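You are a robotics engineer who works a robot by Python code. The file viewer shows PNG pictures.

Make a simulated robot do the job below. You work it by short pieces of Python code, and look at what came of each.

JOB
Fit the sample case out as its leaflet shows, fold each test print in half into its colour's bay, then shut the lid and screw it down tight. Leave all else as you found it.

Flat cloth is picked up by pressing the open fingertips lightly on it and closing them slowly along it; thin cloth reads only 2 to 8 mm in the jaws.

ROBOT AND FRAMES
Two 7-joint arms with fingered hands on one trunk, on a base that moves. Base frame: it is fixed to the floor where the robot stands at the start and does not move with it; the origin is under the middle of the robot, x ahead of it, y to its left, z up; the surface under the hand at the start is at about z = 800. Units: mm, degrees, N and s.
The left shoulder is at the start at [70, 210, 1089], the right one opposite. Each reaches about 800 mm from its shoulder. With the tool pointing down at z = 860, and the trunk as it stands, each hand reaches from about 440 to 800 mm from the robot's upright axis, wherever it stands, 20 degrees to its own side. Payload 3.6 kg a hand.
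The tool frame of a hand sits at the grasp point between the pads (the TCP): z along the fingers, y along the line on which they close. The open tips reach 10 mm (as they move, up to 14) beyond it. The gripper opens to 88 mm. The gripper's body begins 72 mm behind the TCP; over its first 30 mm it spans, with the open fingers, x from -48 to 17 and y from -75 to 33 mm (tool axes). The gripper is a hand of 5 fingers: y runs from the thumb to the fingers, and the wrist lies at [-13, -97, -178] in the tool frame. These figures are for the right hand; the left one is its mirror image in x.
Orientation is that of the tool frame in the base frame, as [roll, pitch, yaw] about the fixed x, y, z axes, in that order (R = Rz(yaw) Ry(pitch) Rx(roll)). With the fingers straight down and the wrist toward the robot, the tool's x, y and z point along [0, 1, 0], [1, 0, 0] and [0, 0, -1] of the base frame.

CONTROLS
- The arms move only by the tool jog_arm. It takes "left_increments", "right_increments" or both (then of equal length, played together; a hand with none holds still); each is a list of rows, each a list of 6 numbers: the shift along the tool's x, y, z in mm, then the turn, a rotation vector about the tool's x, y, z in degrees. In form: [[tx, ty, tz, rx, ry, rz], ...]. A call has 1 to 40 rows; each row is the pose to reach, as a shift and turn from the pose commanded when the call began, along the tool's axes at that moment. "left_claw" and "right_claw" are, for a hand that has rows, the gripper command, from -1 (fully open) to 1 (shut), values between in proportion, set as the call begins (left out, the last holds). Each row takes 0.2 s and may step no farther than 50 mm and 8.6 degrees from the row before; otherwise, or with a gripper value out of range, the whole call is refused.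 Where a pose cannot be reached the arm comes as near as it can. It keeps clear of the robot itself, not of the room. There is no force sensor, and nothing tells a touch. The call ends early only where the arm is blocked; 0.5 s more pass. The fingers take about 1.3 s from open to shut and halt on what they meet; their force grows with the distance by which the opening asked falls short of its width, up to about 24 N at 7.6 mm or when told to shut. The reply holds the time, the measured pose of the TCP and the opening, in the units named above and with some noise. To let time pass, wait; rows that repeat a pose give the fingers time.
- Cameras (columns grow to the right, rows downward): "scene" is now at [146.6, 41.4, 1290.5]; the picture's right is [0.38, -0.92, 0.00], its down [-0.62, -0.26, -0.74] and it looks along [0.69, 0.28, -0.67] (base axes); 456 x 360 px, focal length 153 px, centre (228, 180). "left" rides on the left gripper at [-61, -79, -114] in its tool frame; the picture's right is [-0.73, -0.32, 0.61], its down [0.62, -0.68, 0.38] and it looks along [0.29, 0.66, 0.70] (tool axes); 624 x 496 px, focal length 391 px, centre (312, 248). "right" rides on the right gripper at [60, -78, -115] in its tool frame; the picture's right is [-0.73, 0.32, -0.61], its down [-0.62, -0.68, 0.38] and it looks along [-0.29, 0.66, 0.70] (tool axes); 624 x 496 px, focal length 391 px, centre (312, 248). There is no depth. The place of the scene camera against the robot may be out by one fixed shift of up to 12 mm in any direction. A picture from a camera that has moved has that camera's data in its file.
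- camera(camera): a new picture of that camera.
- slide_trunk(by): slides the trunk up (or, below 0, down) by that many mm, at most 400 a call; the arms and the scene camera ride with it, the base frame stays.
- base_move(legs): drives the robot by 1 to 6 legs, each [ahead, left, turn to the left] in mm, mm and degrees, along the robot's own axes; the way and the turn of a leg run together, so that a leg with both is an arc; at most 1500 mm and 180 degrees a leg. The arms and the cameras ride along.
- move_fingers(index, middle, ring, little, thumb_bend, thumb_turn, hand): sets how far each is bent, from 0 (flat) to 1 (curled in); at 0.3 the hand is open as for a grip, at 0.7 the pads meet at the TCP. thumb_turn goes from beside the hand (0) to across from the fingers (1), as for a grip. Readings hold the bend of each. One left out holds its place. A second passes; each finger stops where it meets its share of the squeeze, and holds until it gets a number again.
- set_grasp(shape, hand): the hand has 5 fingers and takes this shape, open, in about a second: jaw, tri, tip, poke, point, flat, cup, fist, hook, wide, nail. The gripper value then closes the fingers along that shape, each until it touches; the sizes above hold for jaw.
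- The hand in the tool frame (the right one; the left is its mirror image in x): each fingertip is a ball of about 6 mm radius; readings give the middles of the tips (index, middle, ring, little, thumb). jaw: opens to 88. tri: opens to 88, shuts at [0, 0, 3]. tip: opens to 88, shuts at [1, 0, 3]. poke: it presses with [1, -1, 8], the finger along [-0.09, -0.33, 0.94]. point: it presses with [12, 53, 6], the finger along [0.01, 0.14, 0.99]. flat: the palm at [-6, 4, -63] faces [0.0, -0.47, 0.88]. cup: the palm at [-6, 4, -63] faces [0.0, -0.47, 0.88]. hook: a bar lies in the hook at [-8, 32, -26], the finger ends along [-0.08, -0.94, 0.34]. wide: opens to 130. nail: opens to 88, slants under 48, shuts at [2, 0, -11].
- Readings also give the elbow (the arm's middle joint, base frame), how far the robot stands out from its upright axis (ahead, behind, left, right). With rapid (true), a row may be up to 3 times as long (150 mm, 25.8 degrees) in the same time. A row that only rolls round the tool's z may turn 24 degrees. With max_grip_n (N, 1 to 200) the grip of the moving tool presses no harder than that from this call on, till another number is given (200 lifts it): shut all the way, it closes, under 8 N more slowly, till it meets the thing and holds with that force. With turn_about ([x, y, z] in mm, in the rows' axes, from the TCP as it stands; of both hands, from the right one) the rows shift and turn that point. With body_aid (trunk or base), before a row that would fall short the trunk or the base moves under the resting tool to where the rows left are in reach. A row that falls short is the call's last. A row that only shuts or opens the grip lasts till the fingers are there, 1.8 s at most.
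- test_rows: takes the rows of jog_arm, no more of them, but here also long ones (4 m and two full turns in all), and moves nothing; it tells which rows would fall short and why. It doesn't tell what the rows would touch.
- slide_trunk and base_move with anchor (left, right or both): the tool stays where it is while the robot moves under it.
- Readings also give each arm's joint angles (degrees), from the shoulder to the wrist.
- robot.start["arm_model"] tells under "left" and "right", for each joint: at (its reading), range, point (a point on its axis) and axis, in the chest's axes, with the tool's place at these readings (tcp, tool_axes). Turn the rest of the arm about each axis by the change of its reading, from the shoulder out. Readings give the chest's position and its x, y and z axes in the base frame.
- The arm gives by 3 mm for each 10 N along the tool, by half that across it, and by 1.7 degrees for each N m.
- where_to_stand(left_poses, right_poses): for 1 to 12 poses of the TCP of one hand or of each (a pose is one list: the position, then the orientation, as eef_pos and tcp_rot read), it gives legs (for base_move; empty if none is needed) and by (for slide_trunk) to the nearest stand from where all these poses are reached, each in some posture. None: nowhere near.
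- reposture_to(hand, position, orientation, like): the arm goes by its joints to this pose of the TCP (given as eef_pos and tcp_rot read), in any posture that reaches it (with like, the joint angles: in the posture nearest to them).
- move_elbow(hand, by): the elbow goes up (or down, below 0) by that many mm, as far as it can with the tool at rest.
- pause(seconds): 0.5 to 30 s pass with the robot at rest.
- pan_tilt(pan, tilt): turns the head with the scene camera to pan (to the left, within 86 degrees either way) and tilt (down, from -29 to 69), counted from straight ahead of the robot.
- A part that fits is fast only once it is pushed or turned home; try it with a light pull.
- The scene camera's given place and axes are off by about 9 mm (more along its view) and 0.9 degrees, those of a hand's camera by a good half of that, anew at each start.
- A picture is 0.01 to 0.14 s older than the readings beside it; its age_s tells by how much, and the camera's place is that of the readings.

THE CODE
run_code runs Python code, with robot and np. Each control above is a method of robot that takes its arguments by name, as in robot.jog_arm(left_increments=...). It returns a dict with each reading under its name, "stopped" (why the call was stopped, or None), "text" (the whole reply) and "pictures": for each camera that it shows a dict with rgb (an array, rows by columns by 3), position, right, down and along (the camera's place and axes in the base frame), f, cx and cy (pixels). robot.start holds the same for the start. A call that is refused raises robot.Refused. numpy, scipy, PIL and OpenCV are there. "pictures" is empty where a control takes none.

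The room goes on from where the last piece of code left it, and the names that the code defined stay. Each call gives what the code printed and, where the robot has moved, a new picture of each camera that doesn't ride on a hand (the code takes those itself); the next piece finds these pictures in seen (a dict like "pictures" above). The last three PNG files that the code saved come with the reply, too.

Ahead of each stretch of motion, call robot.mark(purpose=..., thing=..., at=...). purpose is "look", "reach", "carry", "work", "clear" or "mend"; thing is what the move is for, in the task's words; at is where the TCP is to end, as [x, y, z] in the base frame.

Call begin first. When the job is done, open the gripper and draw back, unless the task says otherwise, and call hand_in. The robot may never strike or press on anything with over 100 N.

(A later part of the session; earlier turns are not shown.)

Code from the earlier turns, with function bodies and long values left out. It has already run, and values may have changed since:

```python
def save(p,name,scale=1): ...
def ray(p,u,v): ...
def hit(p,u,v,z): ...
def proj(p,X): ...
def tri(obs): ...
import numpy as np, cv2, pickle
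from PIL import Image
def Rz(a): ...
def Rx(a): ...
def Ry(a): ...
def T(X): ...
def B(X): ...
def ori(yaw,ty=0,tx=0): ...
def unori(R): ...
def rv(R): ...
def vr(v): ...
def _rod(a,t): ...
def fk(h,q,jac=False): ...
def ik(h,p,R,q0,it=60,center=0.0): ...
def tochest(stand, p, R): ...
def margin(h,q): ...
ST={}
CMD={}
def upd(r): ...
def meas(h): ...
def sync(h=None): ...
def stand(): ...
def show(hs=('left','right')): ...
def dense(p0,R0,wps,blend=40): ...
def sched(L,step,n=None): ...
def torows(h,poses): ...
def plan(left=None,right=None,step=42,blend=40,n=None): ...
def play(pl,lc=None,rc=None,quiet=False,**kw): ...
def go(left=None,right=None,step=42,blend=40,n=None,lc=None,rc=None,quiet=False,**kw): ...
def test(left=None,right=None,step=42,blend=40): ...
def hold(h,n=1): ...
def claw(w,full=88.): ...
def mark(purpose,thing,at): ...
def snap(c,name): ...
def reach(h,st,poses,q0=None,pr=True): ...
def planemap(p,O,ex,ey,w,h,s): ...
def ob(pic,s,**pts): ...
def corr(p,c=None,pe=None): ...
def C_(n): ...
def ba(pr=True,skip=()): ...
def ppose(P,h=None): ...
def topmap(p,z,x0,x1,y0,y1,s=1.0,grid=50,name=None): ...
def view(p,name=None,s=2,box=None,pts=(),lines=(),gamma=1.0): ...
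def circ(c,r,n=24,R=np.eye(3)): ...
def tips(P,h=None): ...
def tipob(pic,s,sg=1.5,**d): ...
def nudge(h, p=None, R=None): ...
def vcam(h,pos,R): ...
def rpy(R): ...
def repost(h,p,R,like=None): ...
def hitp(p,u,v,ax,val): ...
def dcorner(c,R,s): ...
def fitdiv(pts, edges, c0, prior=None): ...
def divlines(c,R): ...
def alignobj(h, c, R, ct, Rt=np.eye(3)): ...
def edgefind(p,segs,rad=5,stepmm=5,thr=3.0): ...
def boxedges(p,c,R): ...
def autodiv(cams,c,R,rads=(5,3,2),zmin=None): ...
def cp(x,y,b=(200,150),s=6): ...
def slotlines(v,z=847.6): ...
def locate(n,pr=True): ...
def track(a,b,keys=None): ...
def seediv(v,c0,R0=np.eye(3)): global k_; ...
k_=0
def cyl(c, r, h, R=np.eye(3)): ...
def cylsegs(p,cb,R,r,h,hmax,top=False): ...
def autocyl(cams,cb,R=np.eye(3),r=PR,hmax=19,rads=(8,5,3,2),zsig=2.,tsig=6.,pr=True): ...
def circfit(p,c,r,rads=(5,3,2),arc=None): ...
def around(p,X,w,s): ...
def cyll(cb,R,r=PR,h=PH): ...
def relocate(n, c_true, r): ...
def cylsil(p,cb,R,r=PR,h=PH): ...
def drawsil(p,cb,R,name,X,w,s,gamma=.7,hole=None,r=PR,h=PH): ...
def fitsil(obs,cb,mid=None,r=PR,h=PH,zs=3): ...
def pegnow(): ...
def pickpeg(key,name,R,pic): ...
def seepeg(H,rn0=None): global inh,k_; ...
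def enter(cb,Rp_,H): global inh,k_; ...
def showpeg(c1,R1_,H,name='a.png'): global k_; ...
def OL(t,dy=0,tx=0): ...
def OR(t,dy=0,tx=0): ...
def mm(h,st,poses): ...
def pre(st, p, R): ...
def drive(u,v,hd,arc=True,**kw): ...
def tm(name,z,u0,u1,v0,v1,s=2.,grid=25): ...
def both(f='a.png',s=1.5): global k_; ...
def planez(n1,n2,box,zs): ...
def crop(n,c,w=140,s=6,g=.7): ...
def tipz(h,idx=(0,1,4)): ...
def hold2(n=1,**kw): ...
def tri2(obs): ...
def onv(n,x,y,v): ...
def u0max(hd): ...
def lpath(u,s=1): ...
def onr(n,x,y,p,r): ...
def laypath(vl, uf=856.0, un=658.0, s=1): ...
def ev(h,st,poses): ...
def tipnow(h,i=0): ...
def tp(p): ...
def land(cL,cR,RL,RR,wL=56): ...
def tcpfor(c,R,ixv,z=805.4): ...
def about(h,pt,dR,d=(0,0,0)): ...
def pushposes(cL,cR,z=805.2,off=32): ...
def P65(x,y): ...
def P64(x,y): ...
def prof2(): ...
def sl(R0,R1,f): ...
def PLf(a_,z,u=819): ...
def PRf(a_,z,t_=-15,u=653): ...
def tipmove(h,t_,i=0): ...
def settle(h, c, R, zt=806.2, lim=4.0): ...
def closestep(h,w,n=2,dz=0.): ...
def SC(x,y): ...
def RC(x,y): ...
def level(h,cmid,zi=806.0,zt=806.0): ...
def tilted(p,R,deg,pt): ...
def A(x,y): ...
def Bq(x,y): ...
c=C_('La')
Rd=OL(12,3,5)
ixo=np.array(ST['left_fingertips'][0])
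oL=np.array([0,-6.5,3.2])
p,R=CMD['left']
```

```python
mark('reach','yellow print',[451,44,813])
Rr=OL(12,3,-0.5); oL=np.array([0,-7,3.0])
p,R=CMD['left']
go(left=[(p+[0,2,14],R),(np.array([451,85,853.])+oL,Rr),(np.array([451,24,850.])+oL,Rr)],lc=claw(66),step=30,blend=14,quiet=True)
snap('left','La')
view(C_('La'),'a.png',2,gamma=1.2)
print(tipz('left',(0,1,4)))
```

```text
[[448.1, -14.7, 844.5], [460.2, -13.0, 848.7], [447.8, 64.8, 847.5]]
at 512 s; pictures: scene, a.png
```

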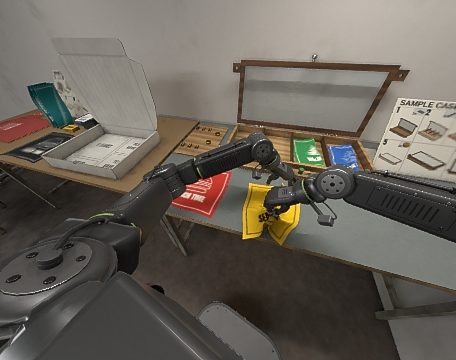

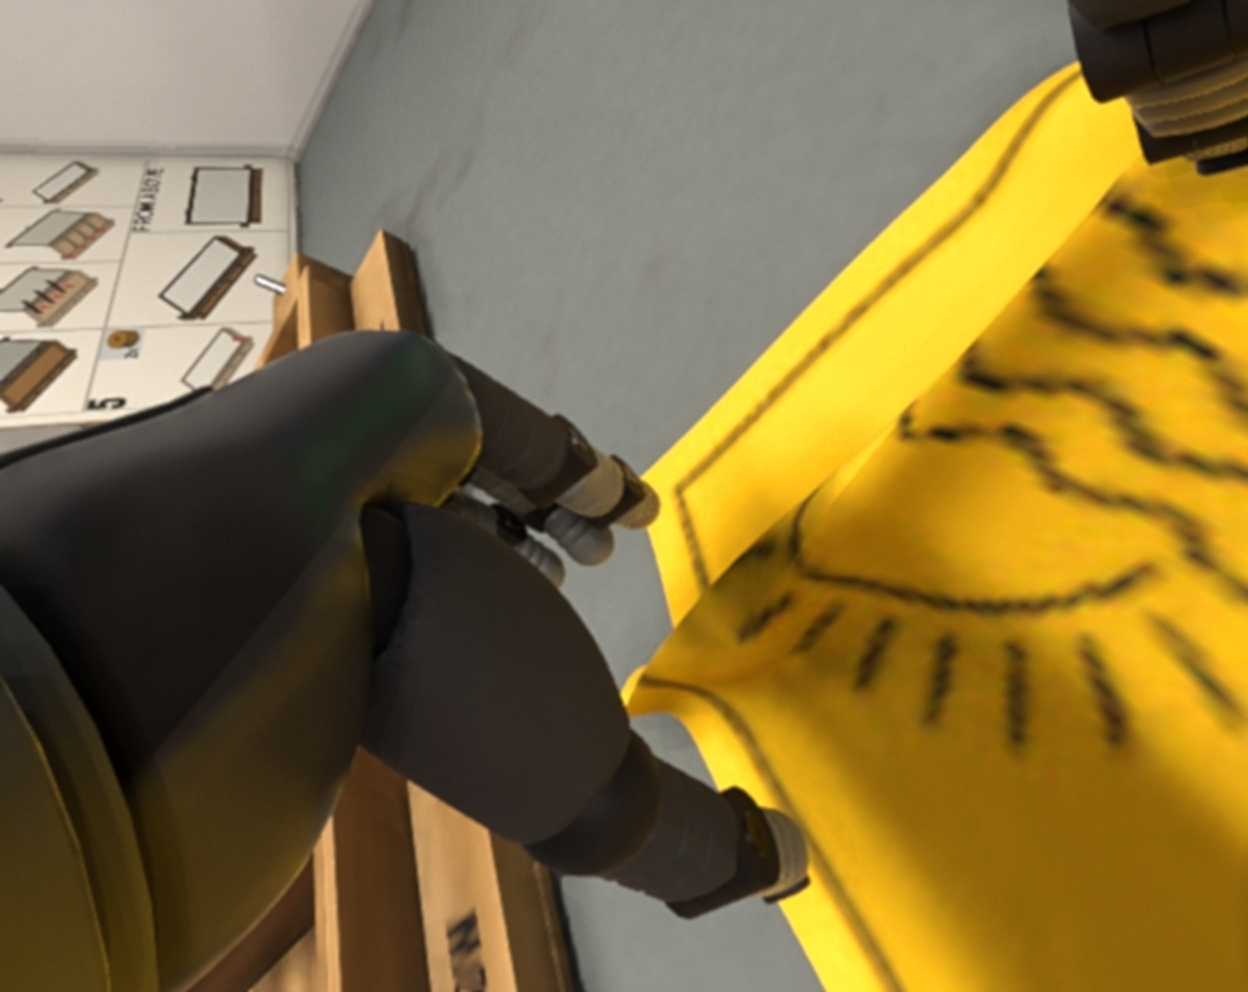

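```python
import inspect
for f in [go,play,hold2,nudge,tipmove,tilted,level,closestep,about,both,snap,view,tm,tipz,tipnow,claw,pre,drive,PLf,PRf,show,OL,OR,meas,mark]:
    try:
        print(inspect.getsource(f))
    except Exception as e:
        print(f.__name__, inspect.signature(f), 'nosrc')
both()
show()
```

```text
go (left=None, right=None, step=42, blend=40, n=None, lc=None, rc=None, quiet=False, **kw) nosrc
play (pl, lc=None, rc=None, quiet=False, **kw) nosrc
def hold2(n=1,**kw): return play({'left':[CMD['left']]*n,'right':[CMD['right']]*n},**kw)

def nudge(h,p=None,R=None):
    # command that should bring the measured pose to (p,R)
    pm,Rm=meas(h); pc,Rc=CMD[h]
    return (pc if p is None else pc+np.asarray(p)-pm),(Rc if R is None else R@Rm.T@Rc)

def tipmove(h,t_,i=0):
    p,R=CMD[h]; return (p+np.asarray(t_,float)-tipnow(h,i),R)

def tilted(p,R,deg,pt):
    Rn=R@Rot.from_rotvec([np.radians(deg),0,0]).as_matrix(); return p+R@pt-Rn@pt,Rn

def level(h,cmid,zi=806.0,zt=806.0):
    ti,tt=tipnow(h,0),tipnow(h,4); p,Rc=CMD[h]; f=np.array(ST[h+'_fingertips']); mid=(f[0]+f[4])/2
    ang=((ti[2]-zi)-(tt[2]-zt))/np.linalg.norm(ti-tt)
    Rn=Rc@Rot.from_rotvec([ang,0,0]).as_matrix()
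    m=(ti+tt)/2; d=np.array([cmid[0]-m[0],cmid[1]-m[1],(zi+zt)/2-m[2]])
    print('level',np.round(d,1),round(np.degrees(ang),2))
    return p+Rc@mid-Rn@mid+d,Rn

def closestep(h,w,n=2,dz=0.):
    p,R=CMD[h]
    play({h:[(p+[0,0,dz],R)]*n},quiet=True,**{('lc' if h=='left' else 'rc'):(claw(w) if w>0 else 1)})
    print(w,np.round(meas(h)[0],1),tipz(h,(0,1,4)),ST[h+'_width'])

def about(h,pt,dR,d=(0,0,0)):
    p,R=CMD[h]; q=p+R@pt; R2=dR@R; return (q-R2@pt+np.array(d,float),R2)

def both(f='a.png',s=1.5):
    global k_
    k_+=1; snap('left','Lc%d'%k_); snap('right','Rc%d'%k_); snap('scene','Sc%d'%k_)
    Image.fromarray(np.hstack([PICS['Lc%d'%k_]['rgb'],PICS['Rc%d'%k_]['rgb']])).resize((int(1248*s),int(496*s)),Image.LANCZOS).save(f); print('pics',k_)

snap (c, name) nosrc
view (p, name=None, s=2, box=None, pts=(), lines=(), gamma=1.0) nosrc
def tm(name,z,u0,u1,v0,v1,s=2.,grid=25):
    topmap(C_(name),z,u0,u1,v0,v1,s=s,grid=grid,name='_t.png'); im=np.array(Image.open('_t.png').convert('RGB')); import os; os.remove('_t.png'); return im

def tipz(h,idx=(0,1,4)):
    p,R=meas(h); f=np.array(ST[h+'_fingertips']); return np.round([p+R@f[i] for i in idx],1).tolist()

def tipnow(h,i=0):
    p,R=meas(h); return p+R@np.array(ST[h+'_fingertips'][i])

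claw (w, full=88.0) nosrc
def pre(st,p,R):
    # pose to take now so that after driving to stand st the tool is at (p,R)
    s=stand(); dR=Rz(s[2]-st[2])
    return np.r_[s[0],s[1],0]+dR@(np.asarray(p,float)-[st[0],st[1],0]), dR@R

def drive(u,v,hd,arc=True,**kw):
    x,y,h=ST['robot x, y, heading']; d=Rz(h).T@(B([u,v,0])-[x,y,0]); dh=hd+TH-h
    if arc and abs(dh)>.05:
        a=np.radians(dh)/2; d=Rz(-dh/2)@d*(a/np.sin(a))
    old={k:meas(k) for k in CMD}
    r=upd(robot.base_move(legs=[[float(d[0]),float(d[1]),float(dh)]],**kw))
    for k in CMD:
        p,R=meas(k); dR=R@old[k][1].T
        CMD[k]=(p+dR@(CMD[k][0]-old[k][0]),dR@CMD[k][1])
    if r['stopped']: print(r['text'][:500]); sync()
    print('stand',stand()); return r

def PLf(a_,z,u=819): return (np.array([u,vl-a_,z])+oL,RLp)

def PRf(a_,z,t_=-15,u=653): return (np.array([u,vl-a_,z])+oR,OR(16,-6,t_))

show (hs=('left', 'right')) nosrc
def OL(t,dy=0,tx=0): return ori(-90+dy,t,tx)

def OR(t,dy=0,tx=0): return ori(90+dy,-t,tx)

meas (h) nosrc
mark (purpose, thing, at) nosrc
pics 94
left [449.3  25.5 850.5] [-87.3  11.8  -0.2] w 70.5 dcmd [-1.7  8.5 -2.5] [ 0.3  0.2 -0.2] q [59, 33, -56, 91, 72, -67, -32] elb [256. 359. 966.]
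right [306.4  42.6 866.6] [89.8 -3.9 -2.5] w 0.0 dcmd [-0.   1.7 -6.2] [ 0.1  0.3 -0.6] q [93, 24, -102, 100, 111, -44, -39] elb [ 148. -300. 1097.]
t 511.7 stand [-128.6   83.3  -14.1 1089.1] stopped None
at 512 s; pictures: a.png
```

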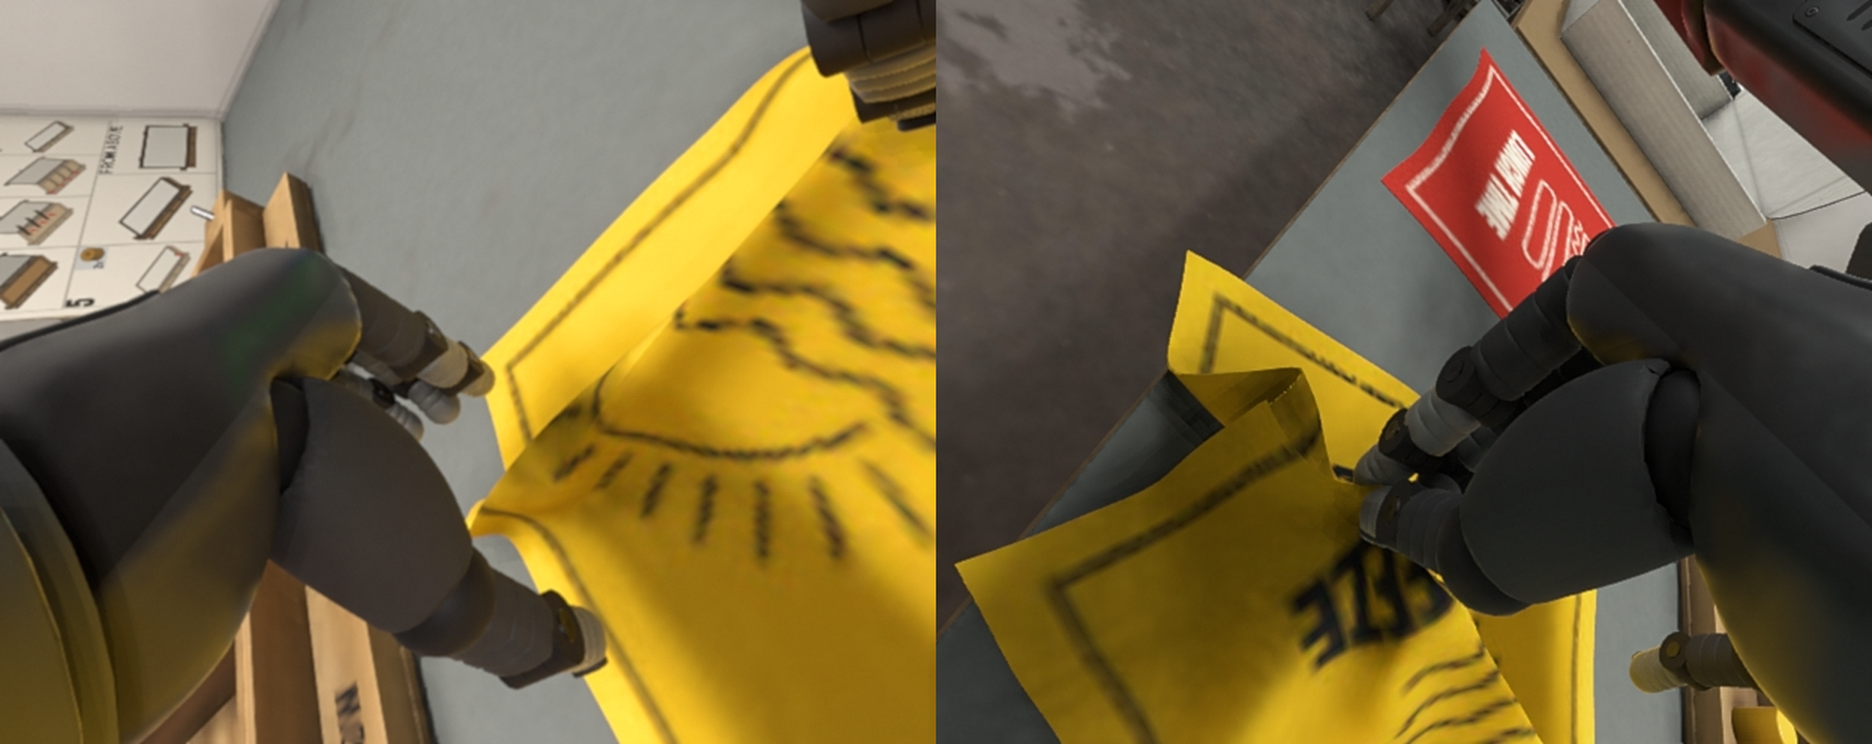

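```python
view(C_('Sc94'),'b.png',s=4,box=(120,100,400,340))
im=np.hstack([tm('Lc94',801.5,380,520,-140,150,s=3.),tm('Sc94',801.5,380,520,-140,150,s=3.)]) if True else None
Image.fromarray(im).save('c.png')
view(C_('Lc94'),'a.png',s=3,box=(260,120,624,496))
print(tipz('left',(0,1,2,3,4)), tipz('right',(0,1,2,3,4)))
print(CMD['left'][0],unori(CMD['left'][1]))
print(C_('Lc94')['position'] if isinstance(C_('Lc94'),dict) else C_('Lc94'))
```

```text
[[448.1, -14.7, 844.5], [460.2, -13.0, 848.7], [474.2, -12.3, 853.9], [483.7, -12.4, 870.5], [447.8, 64.8, 847.5]] [[301.8, 43.0, 863.1], [315.4, 41.9, 863.3], [330.2, 41.2, 868.6], [341.6, 42.5, 878.9], [306.7, 35.9, 865.1]]
[451.  17. 853.] [-87.   12.   -0.5]
[366.81 100.64 956.75]
at 512 s; pictures: b.png, c.png, a.png
```

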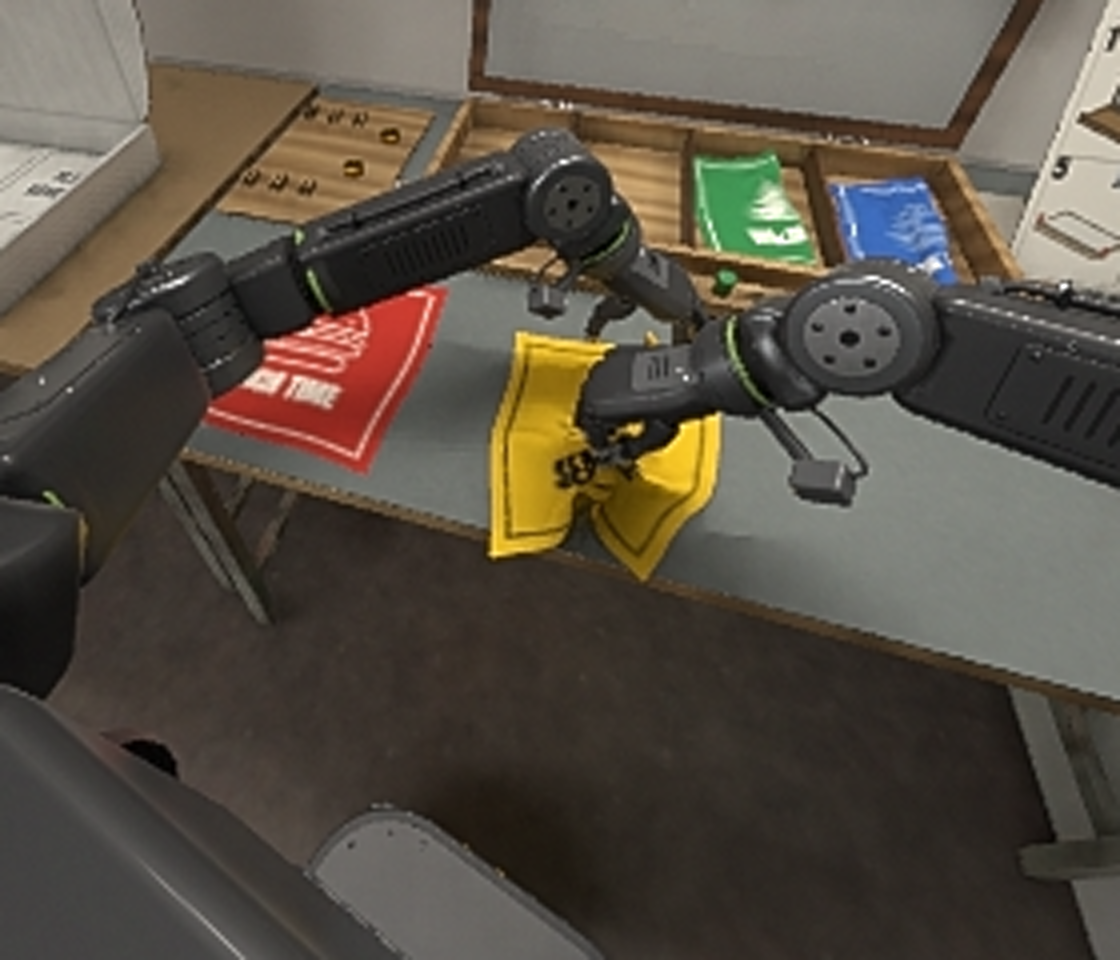

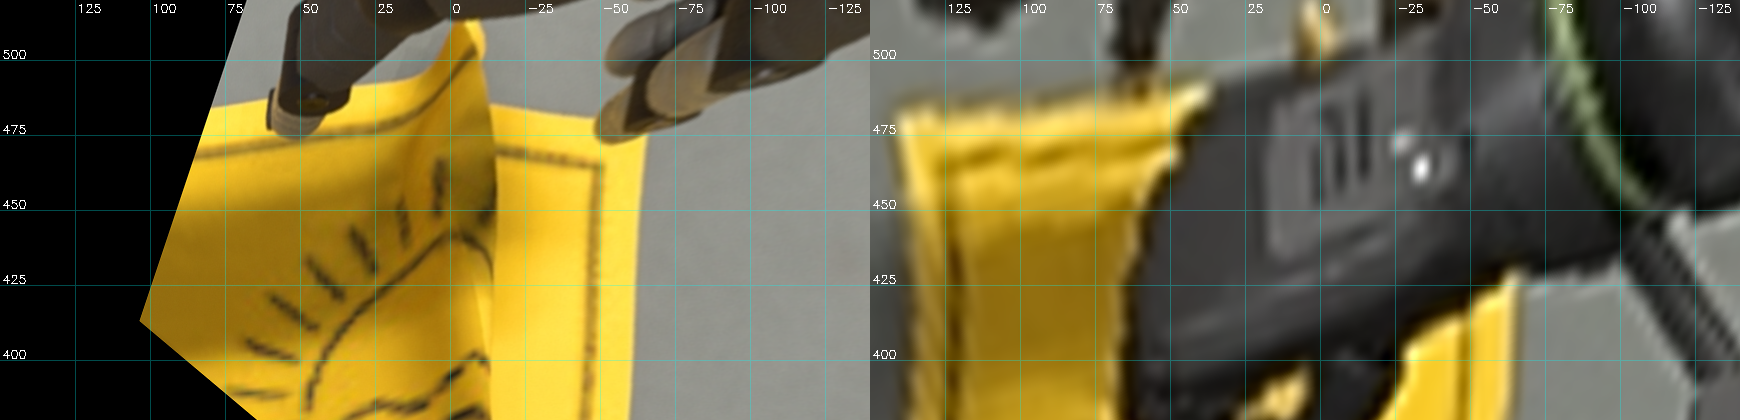

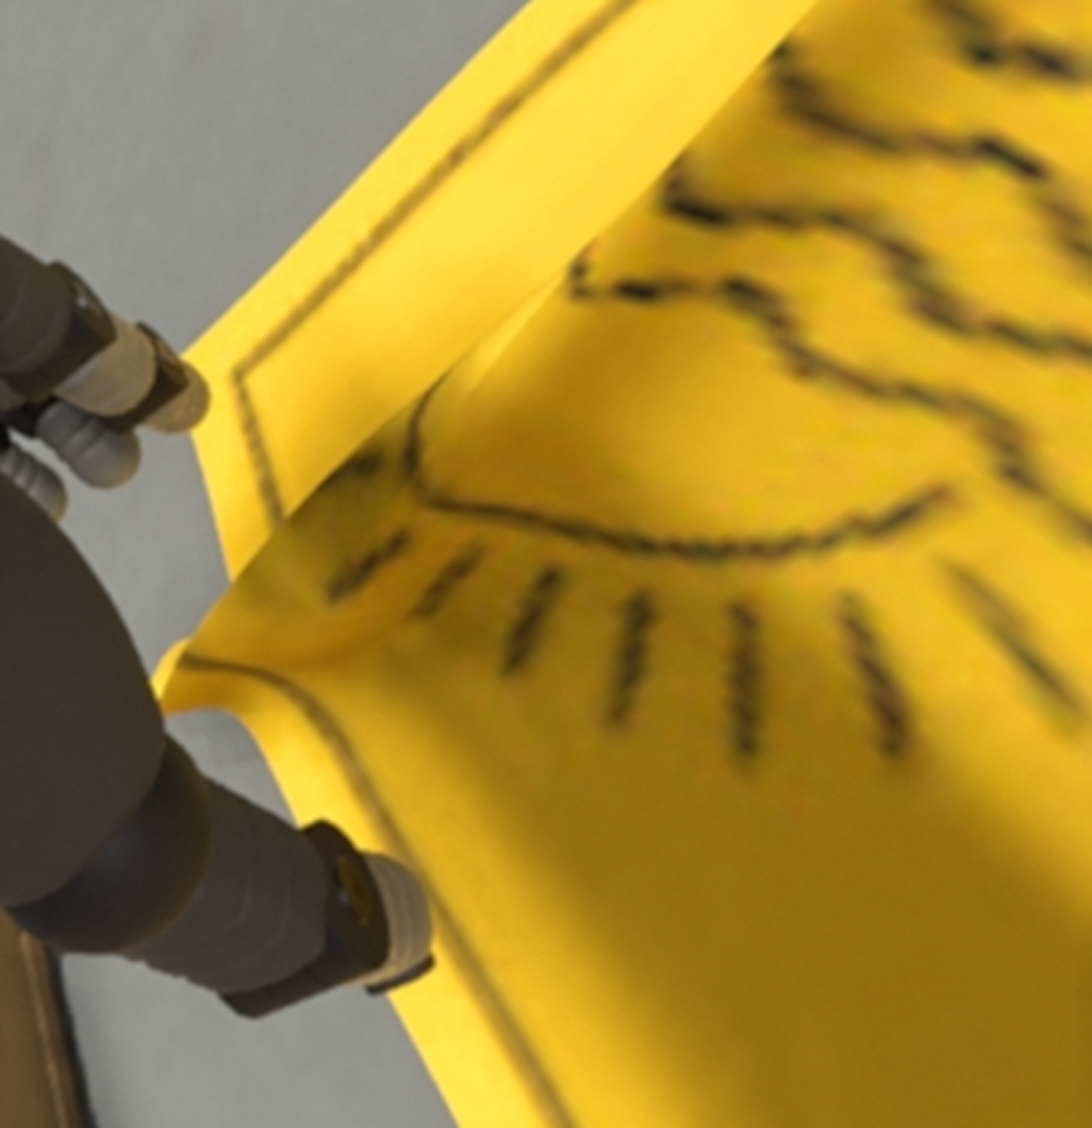

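```python
mark('reach','yellow print far end',[450,42,814])
oL=np.array([1.5,-8,2.])
RLy=OL(12,3,-1.5)
go(left=[(np.array([450,26,824])+oL,RLy),(np.array([450,27,815.5])+oL,RLy)],step=14,quiet=True)
print(np.round(meas('left')[0],1),tipz('left',(0,1,4)),ST['left_width'])
play({'left':[(np.array([450,31,815.5])+oL,RLy),(np.array([450,35,815.5])+oL,RLy),(np.array([450,38,815.5])+oL,RLy)]},lc=claw(42),quiet=True)
print(np.round(meas('left')[0],1),tipz('left',(0,1,4)),ST['left_width'])
both()
view(C_('Lc%d'%k_),'b.png',s=3,box=(260,120,624,496))
```

```text
[451.   27.  812.8] [[448.5, -12.0, 809.9], [461.8, -11.6, 811.7], [449.6, 66.2, 809.1]] 66.5
[450.8  36.8 816. ] [[448.1, 11.1, 810.7], [461.6, 10.3, 814.9], [450.0, 61.0, 812.2]] 38.5
pics 95
at 514 s; pictures: scene, a.png, b.png
```

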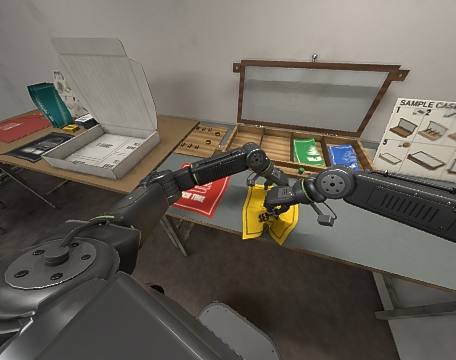

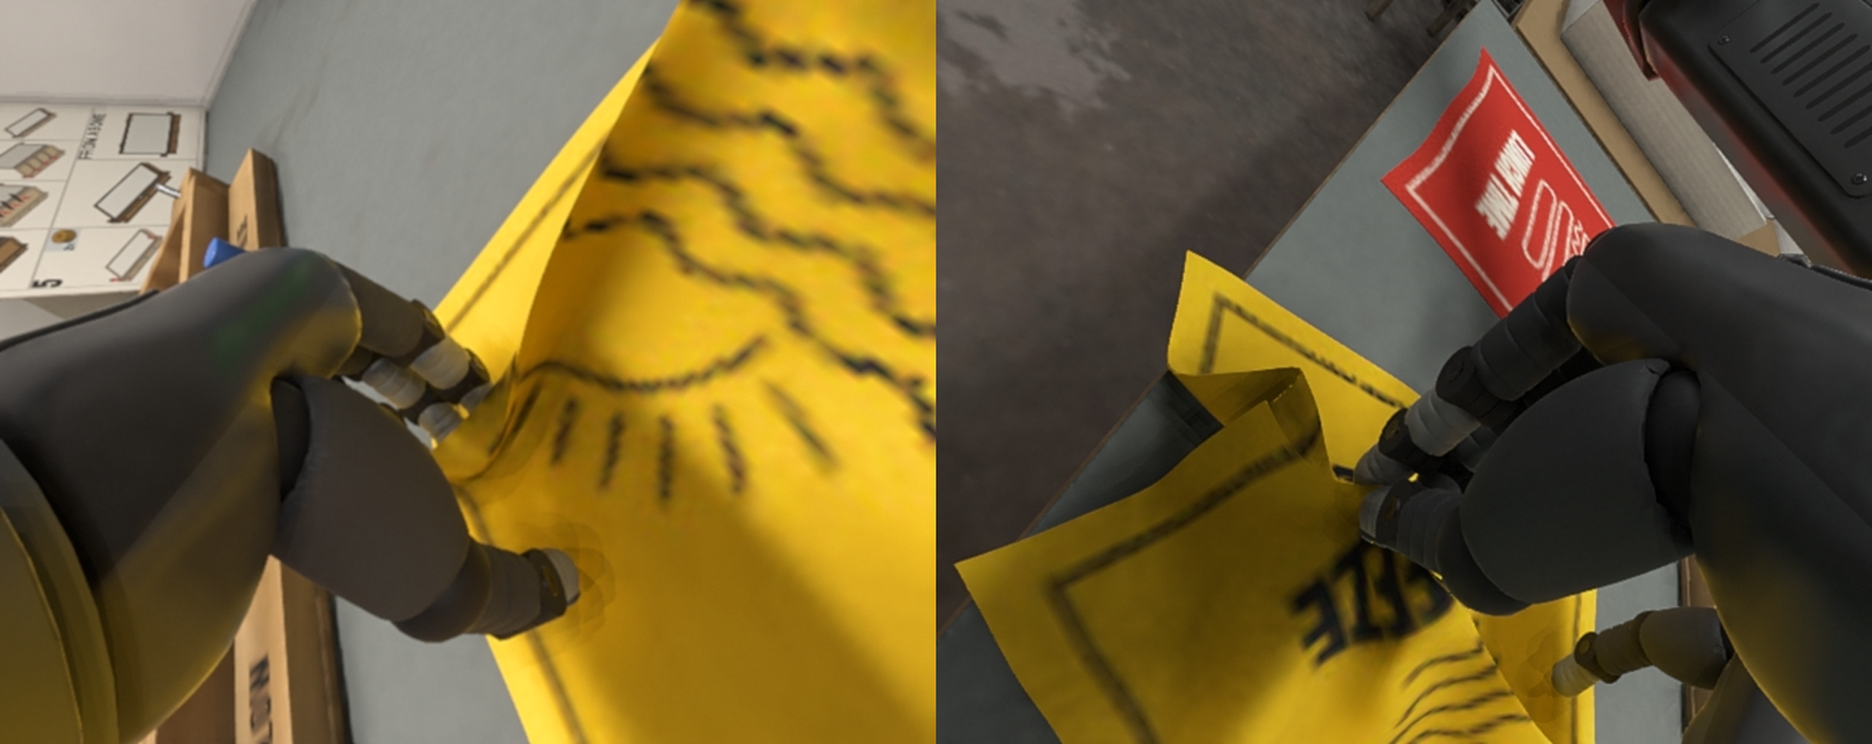

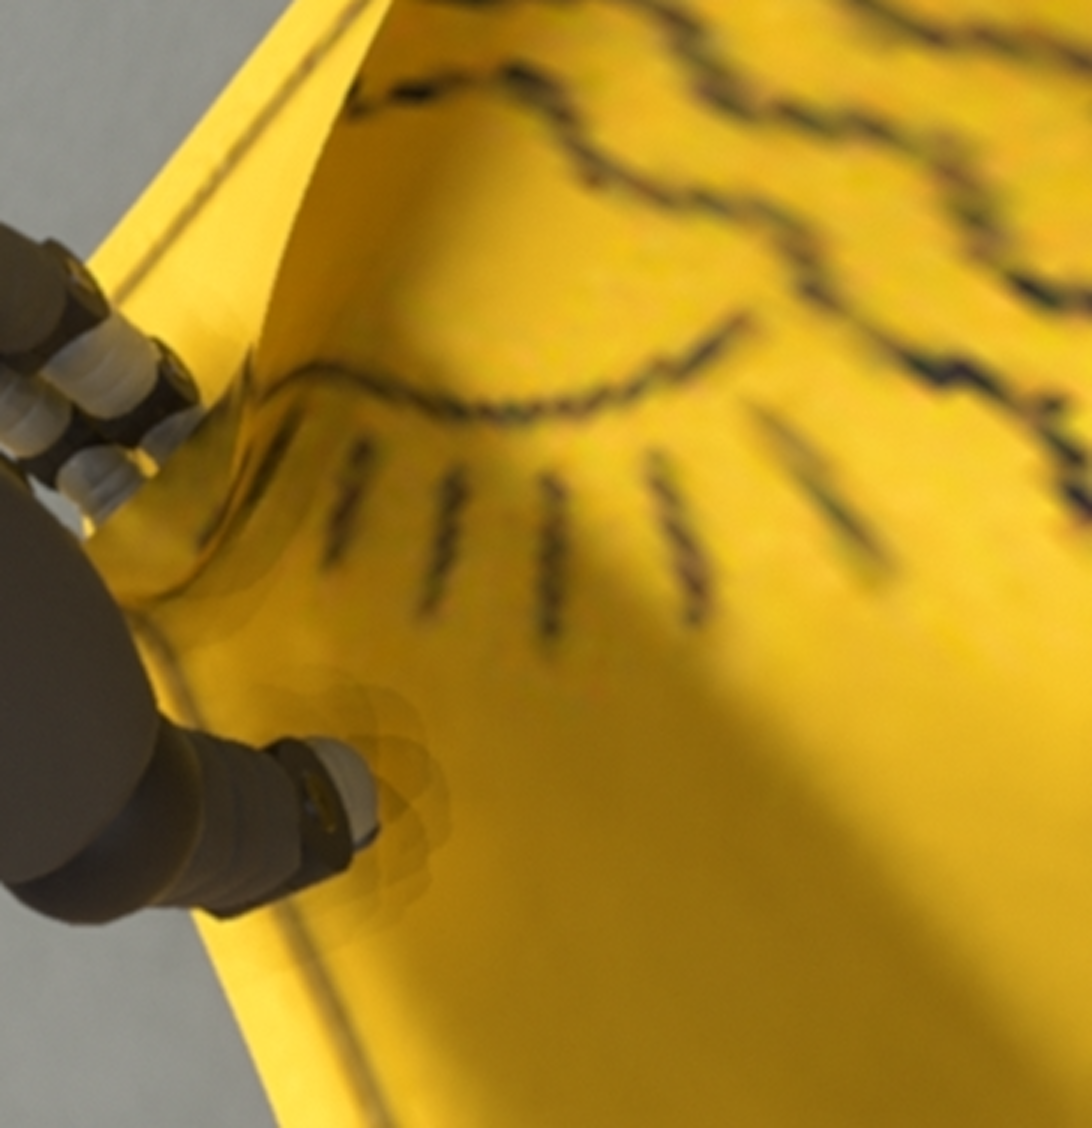

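```python
play({'left':[(np.array([450,41,815.])+oL,RLy),(np.array([450,44,815.])+oL,RLy),(np.array([450,47,815.])+oL,RLy),(np.array([450,49,815.])+oL,RLy)]},lc=claw(25),quiet=True)
print(np.round(meas('left')[0],1),tipz('left',(0,1,4)),ST['left_width'])
both()
view(C_('Lc%d'%k_),'b.png',s=3,box=(260,120,624,496))
```

```text
[450.3  48.5 814.4] [[446.7, 29.5, 810.8], [461.5, 29.9, 812.8], [450.2, 67.7, 810.6]] 22.5
pics 96
at 516 s; pictures: scene, a.png, b.png
```

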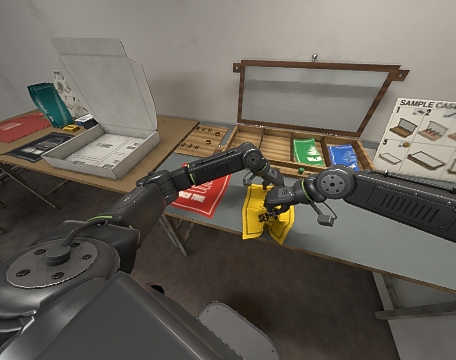

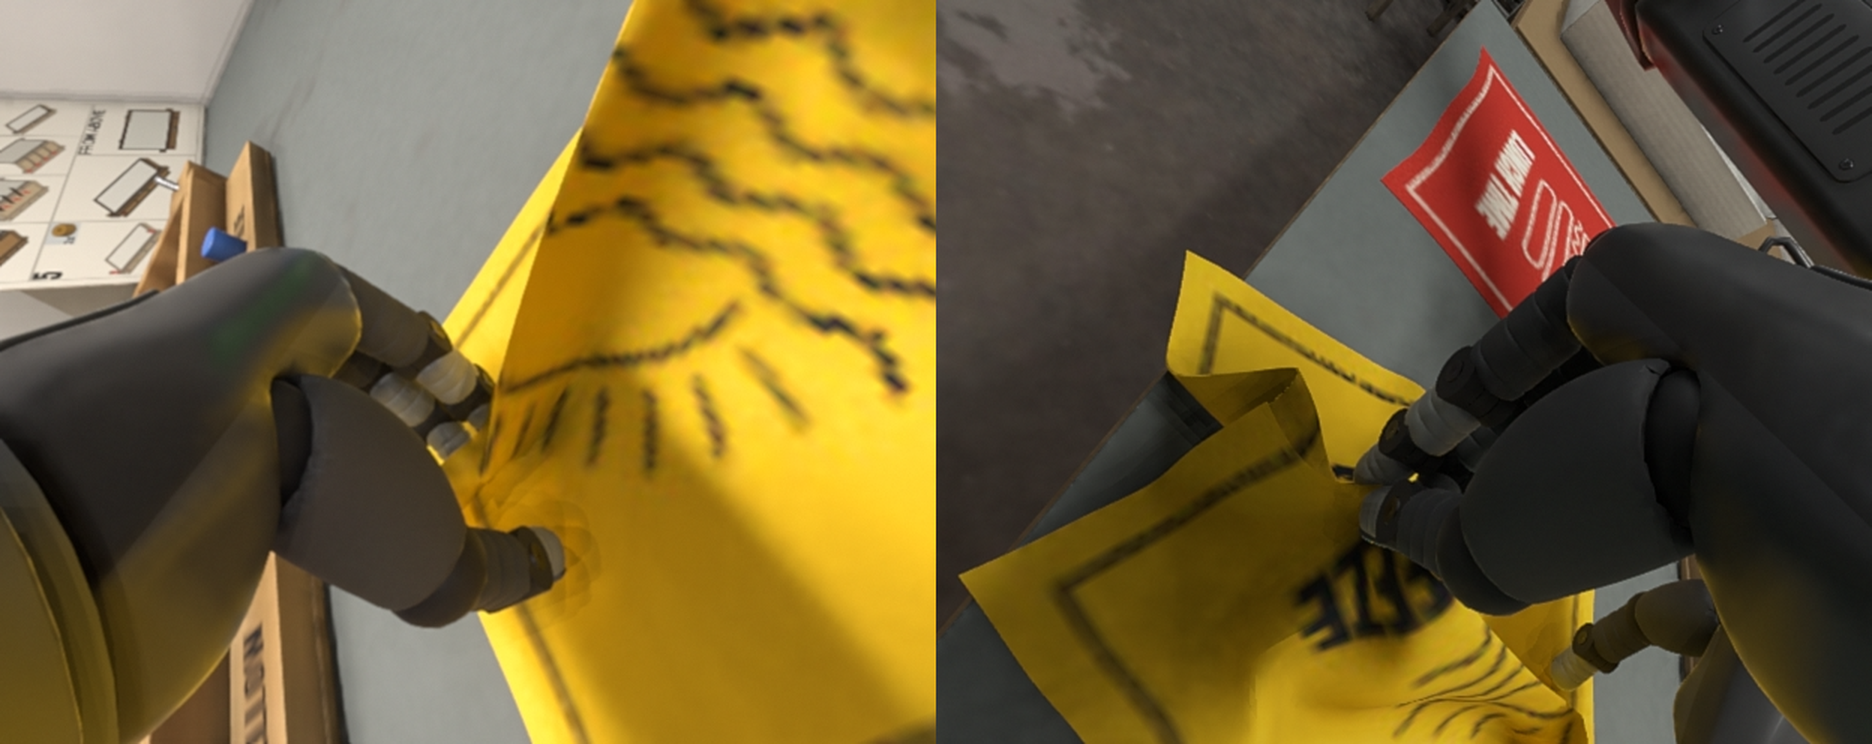

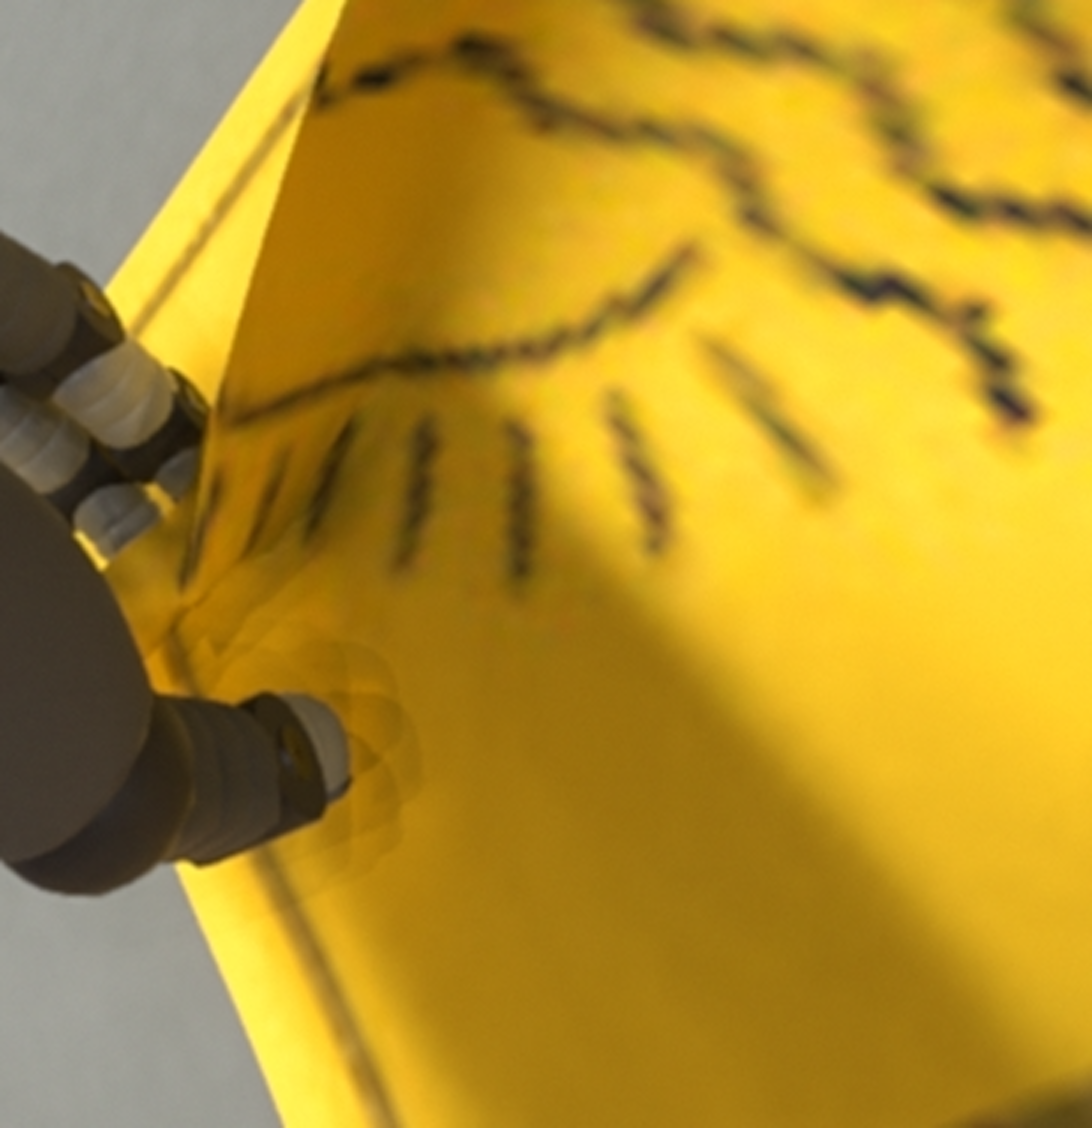

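```python
im=np.hstack([tm('Lc96',801.5,220,520,-110,180,s=2.2),tm('Sc96',801.5,220,520,-110,180,s=2.2),tm('Rc96',801.5,220,520,-110,180,s=2.2)])
Image.fromarray(im).save('a.png')
view(C_('Rc96'),'b.png',s=3,box=(0,140,480,496),gamma=.7)
```

```text
at 516 s; pictures: a.png, b.png
```

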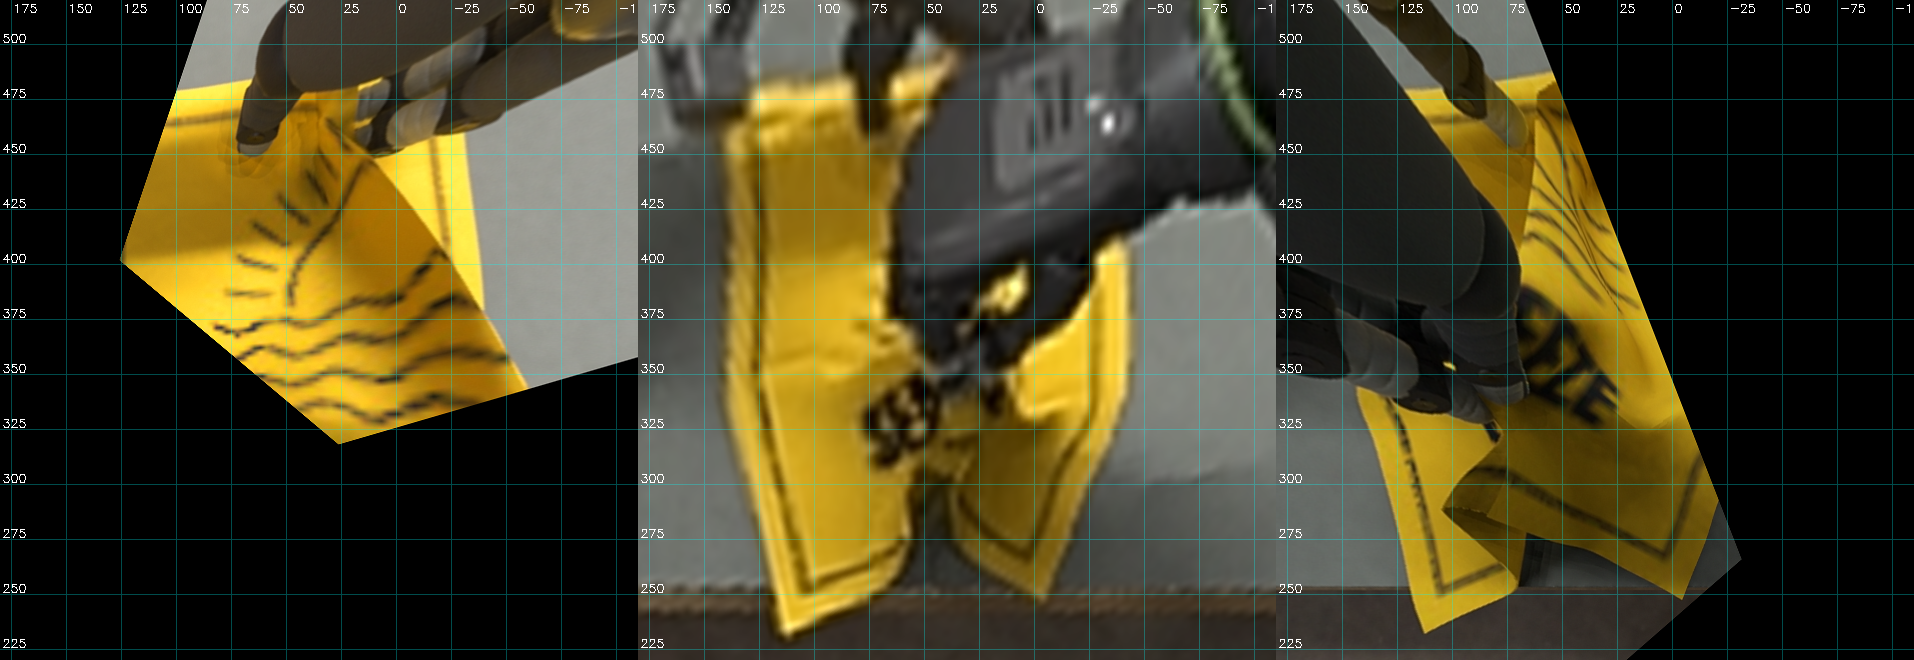

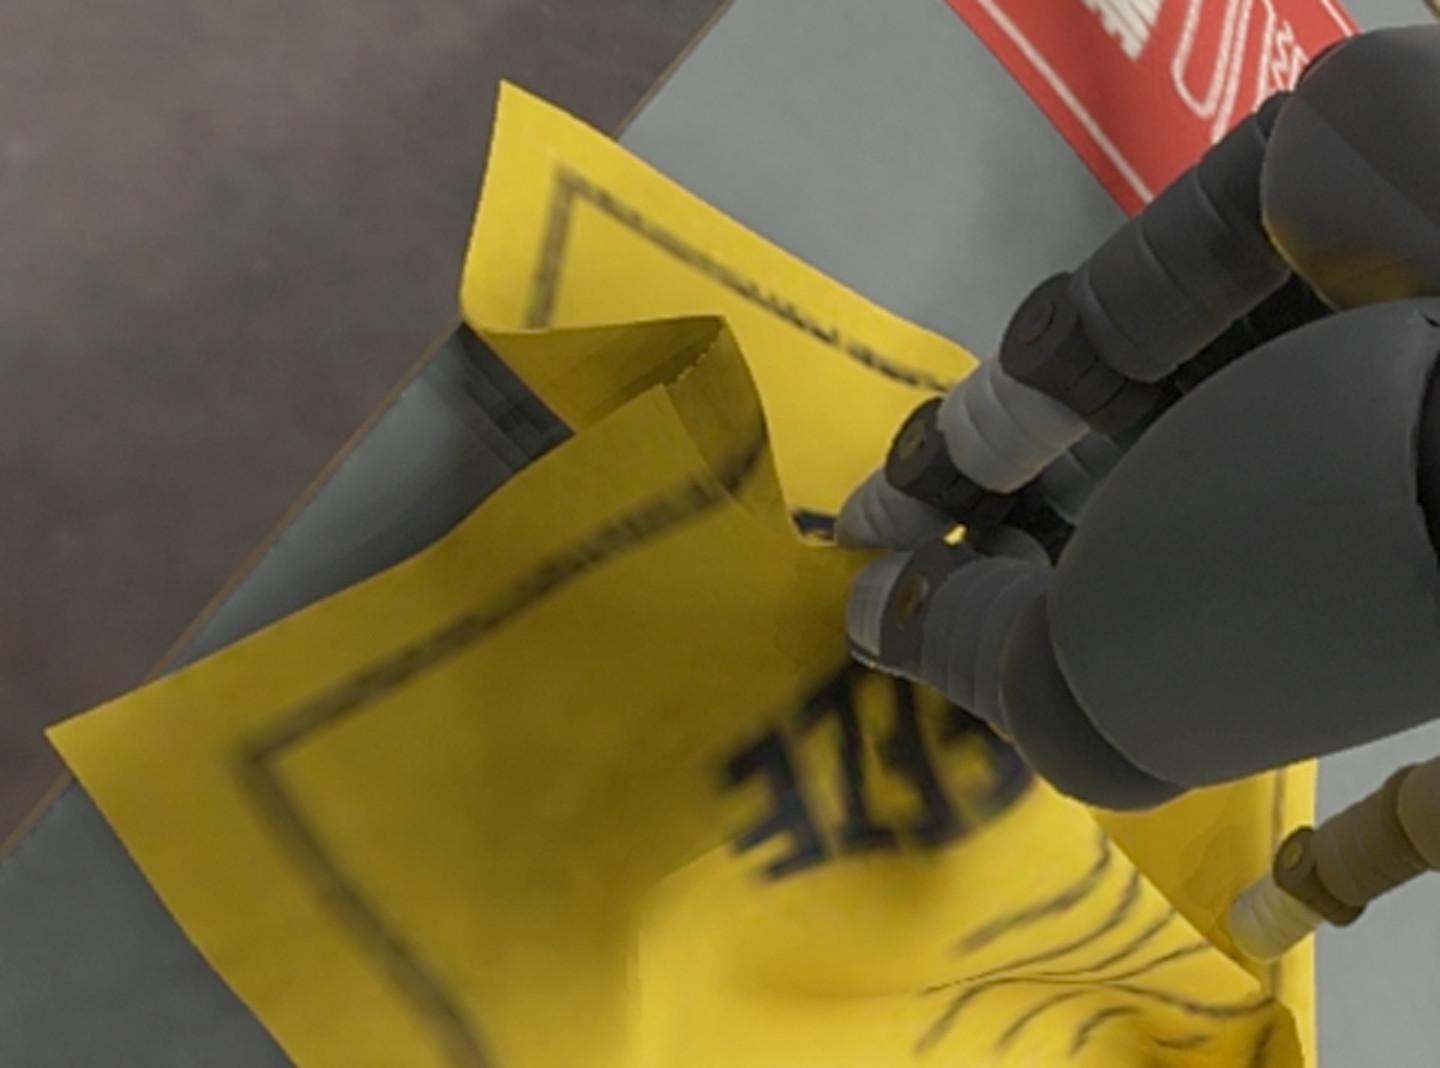

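```python
mark('work','yellow print far end',[450,46,812])
RLy=OL(12,3,-5.5)
play({'left':[(np.array([450,51,813.5])+oL,OL(12,3,-3.5)),(np.array([450,52,812.3])+oL,RLy)]},lc=claw(34),quiet=True)
print(np.round(meas('left')[0],1),tipz('left',(0,1,4)),ST['left_width'])
both()
view(C_('Lc%d'%k_),'b.png',s=3,box=(260,120,624,496))
```

```text
[451.   52.5 811.7] [[447.7, 28.5, 809.2], [461.4, 29.1, 811.0], [451.1, 77.0, 806.9]] 32.4
pics 97
at 517 s; pictures: scene, a.png, b.png
```

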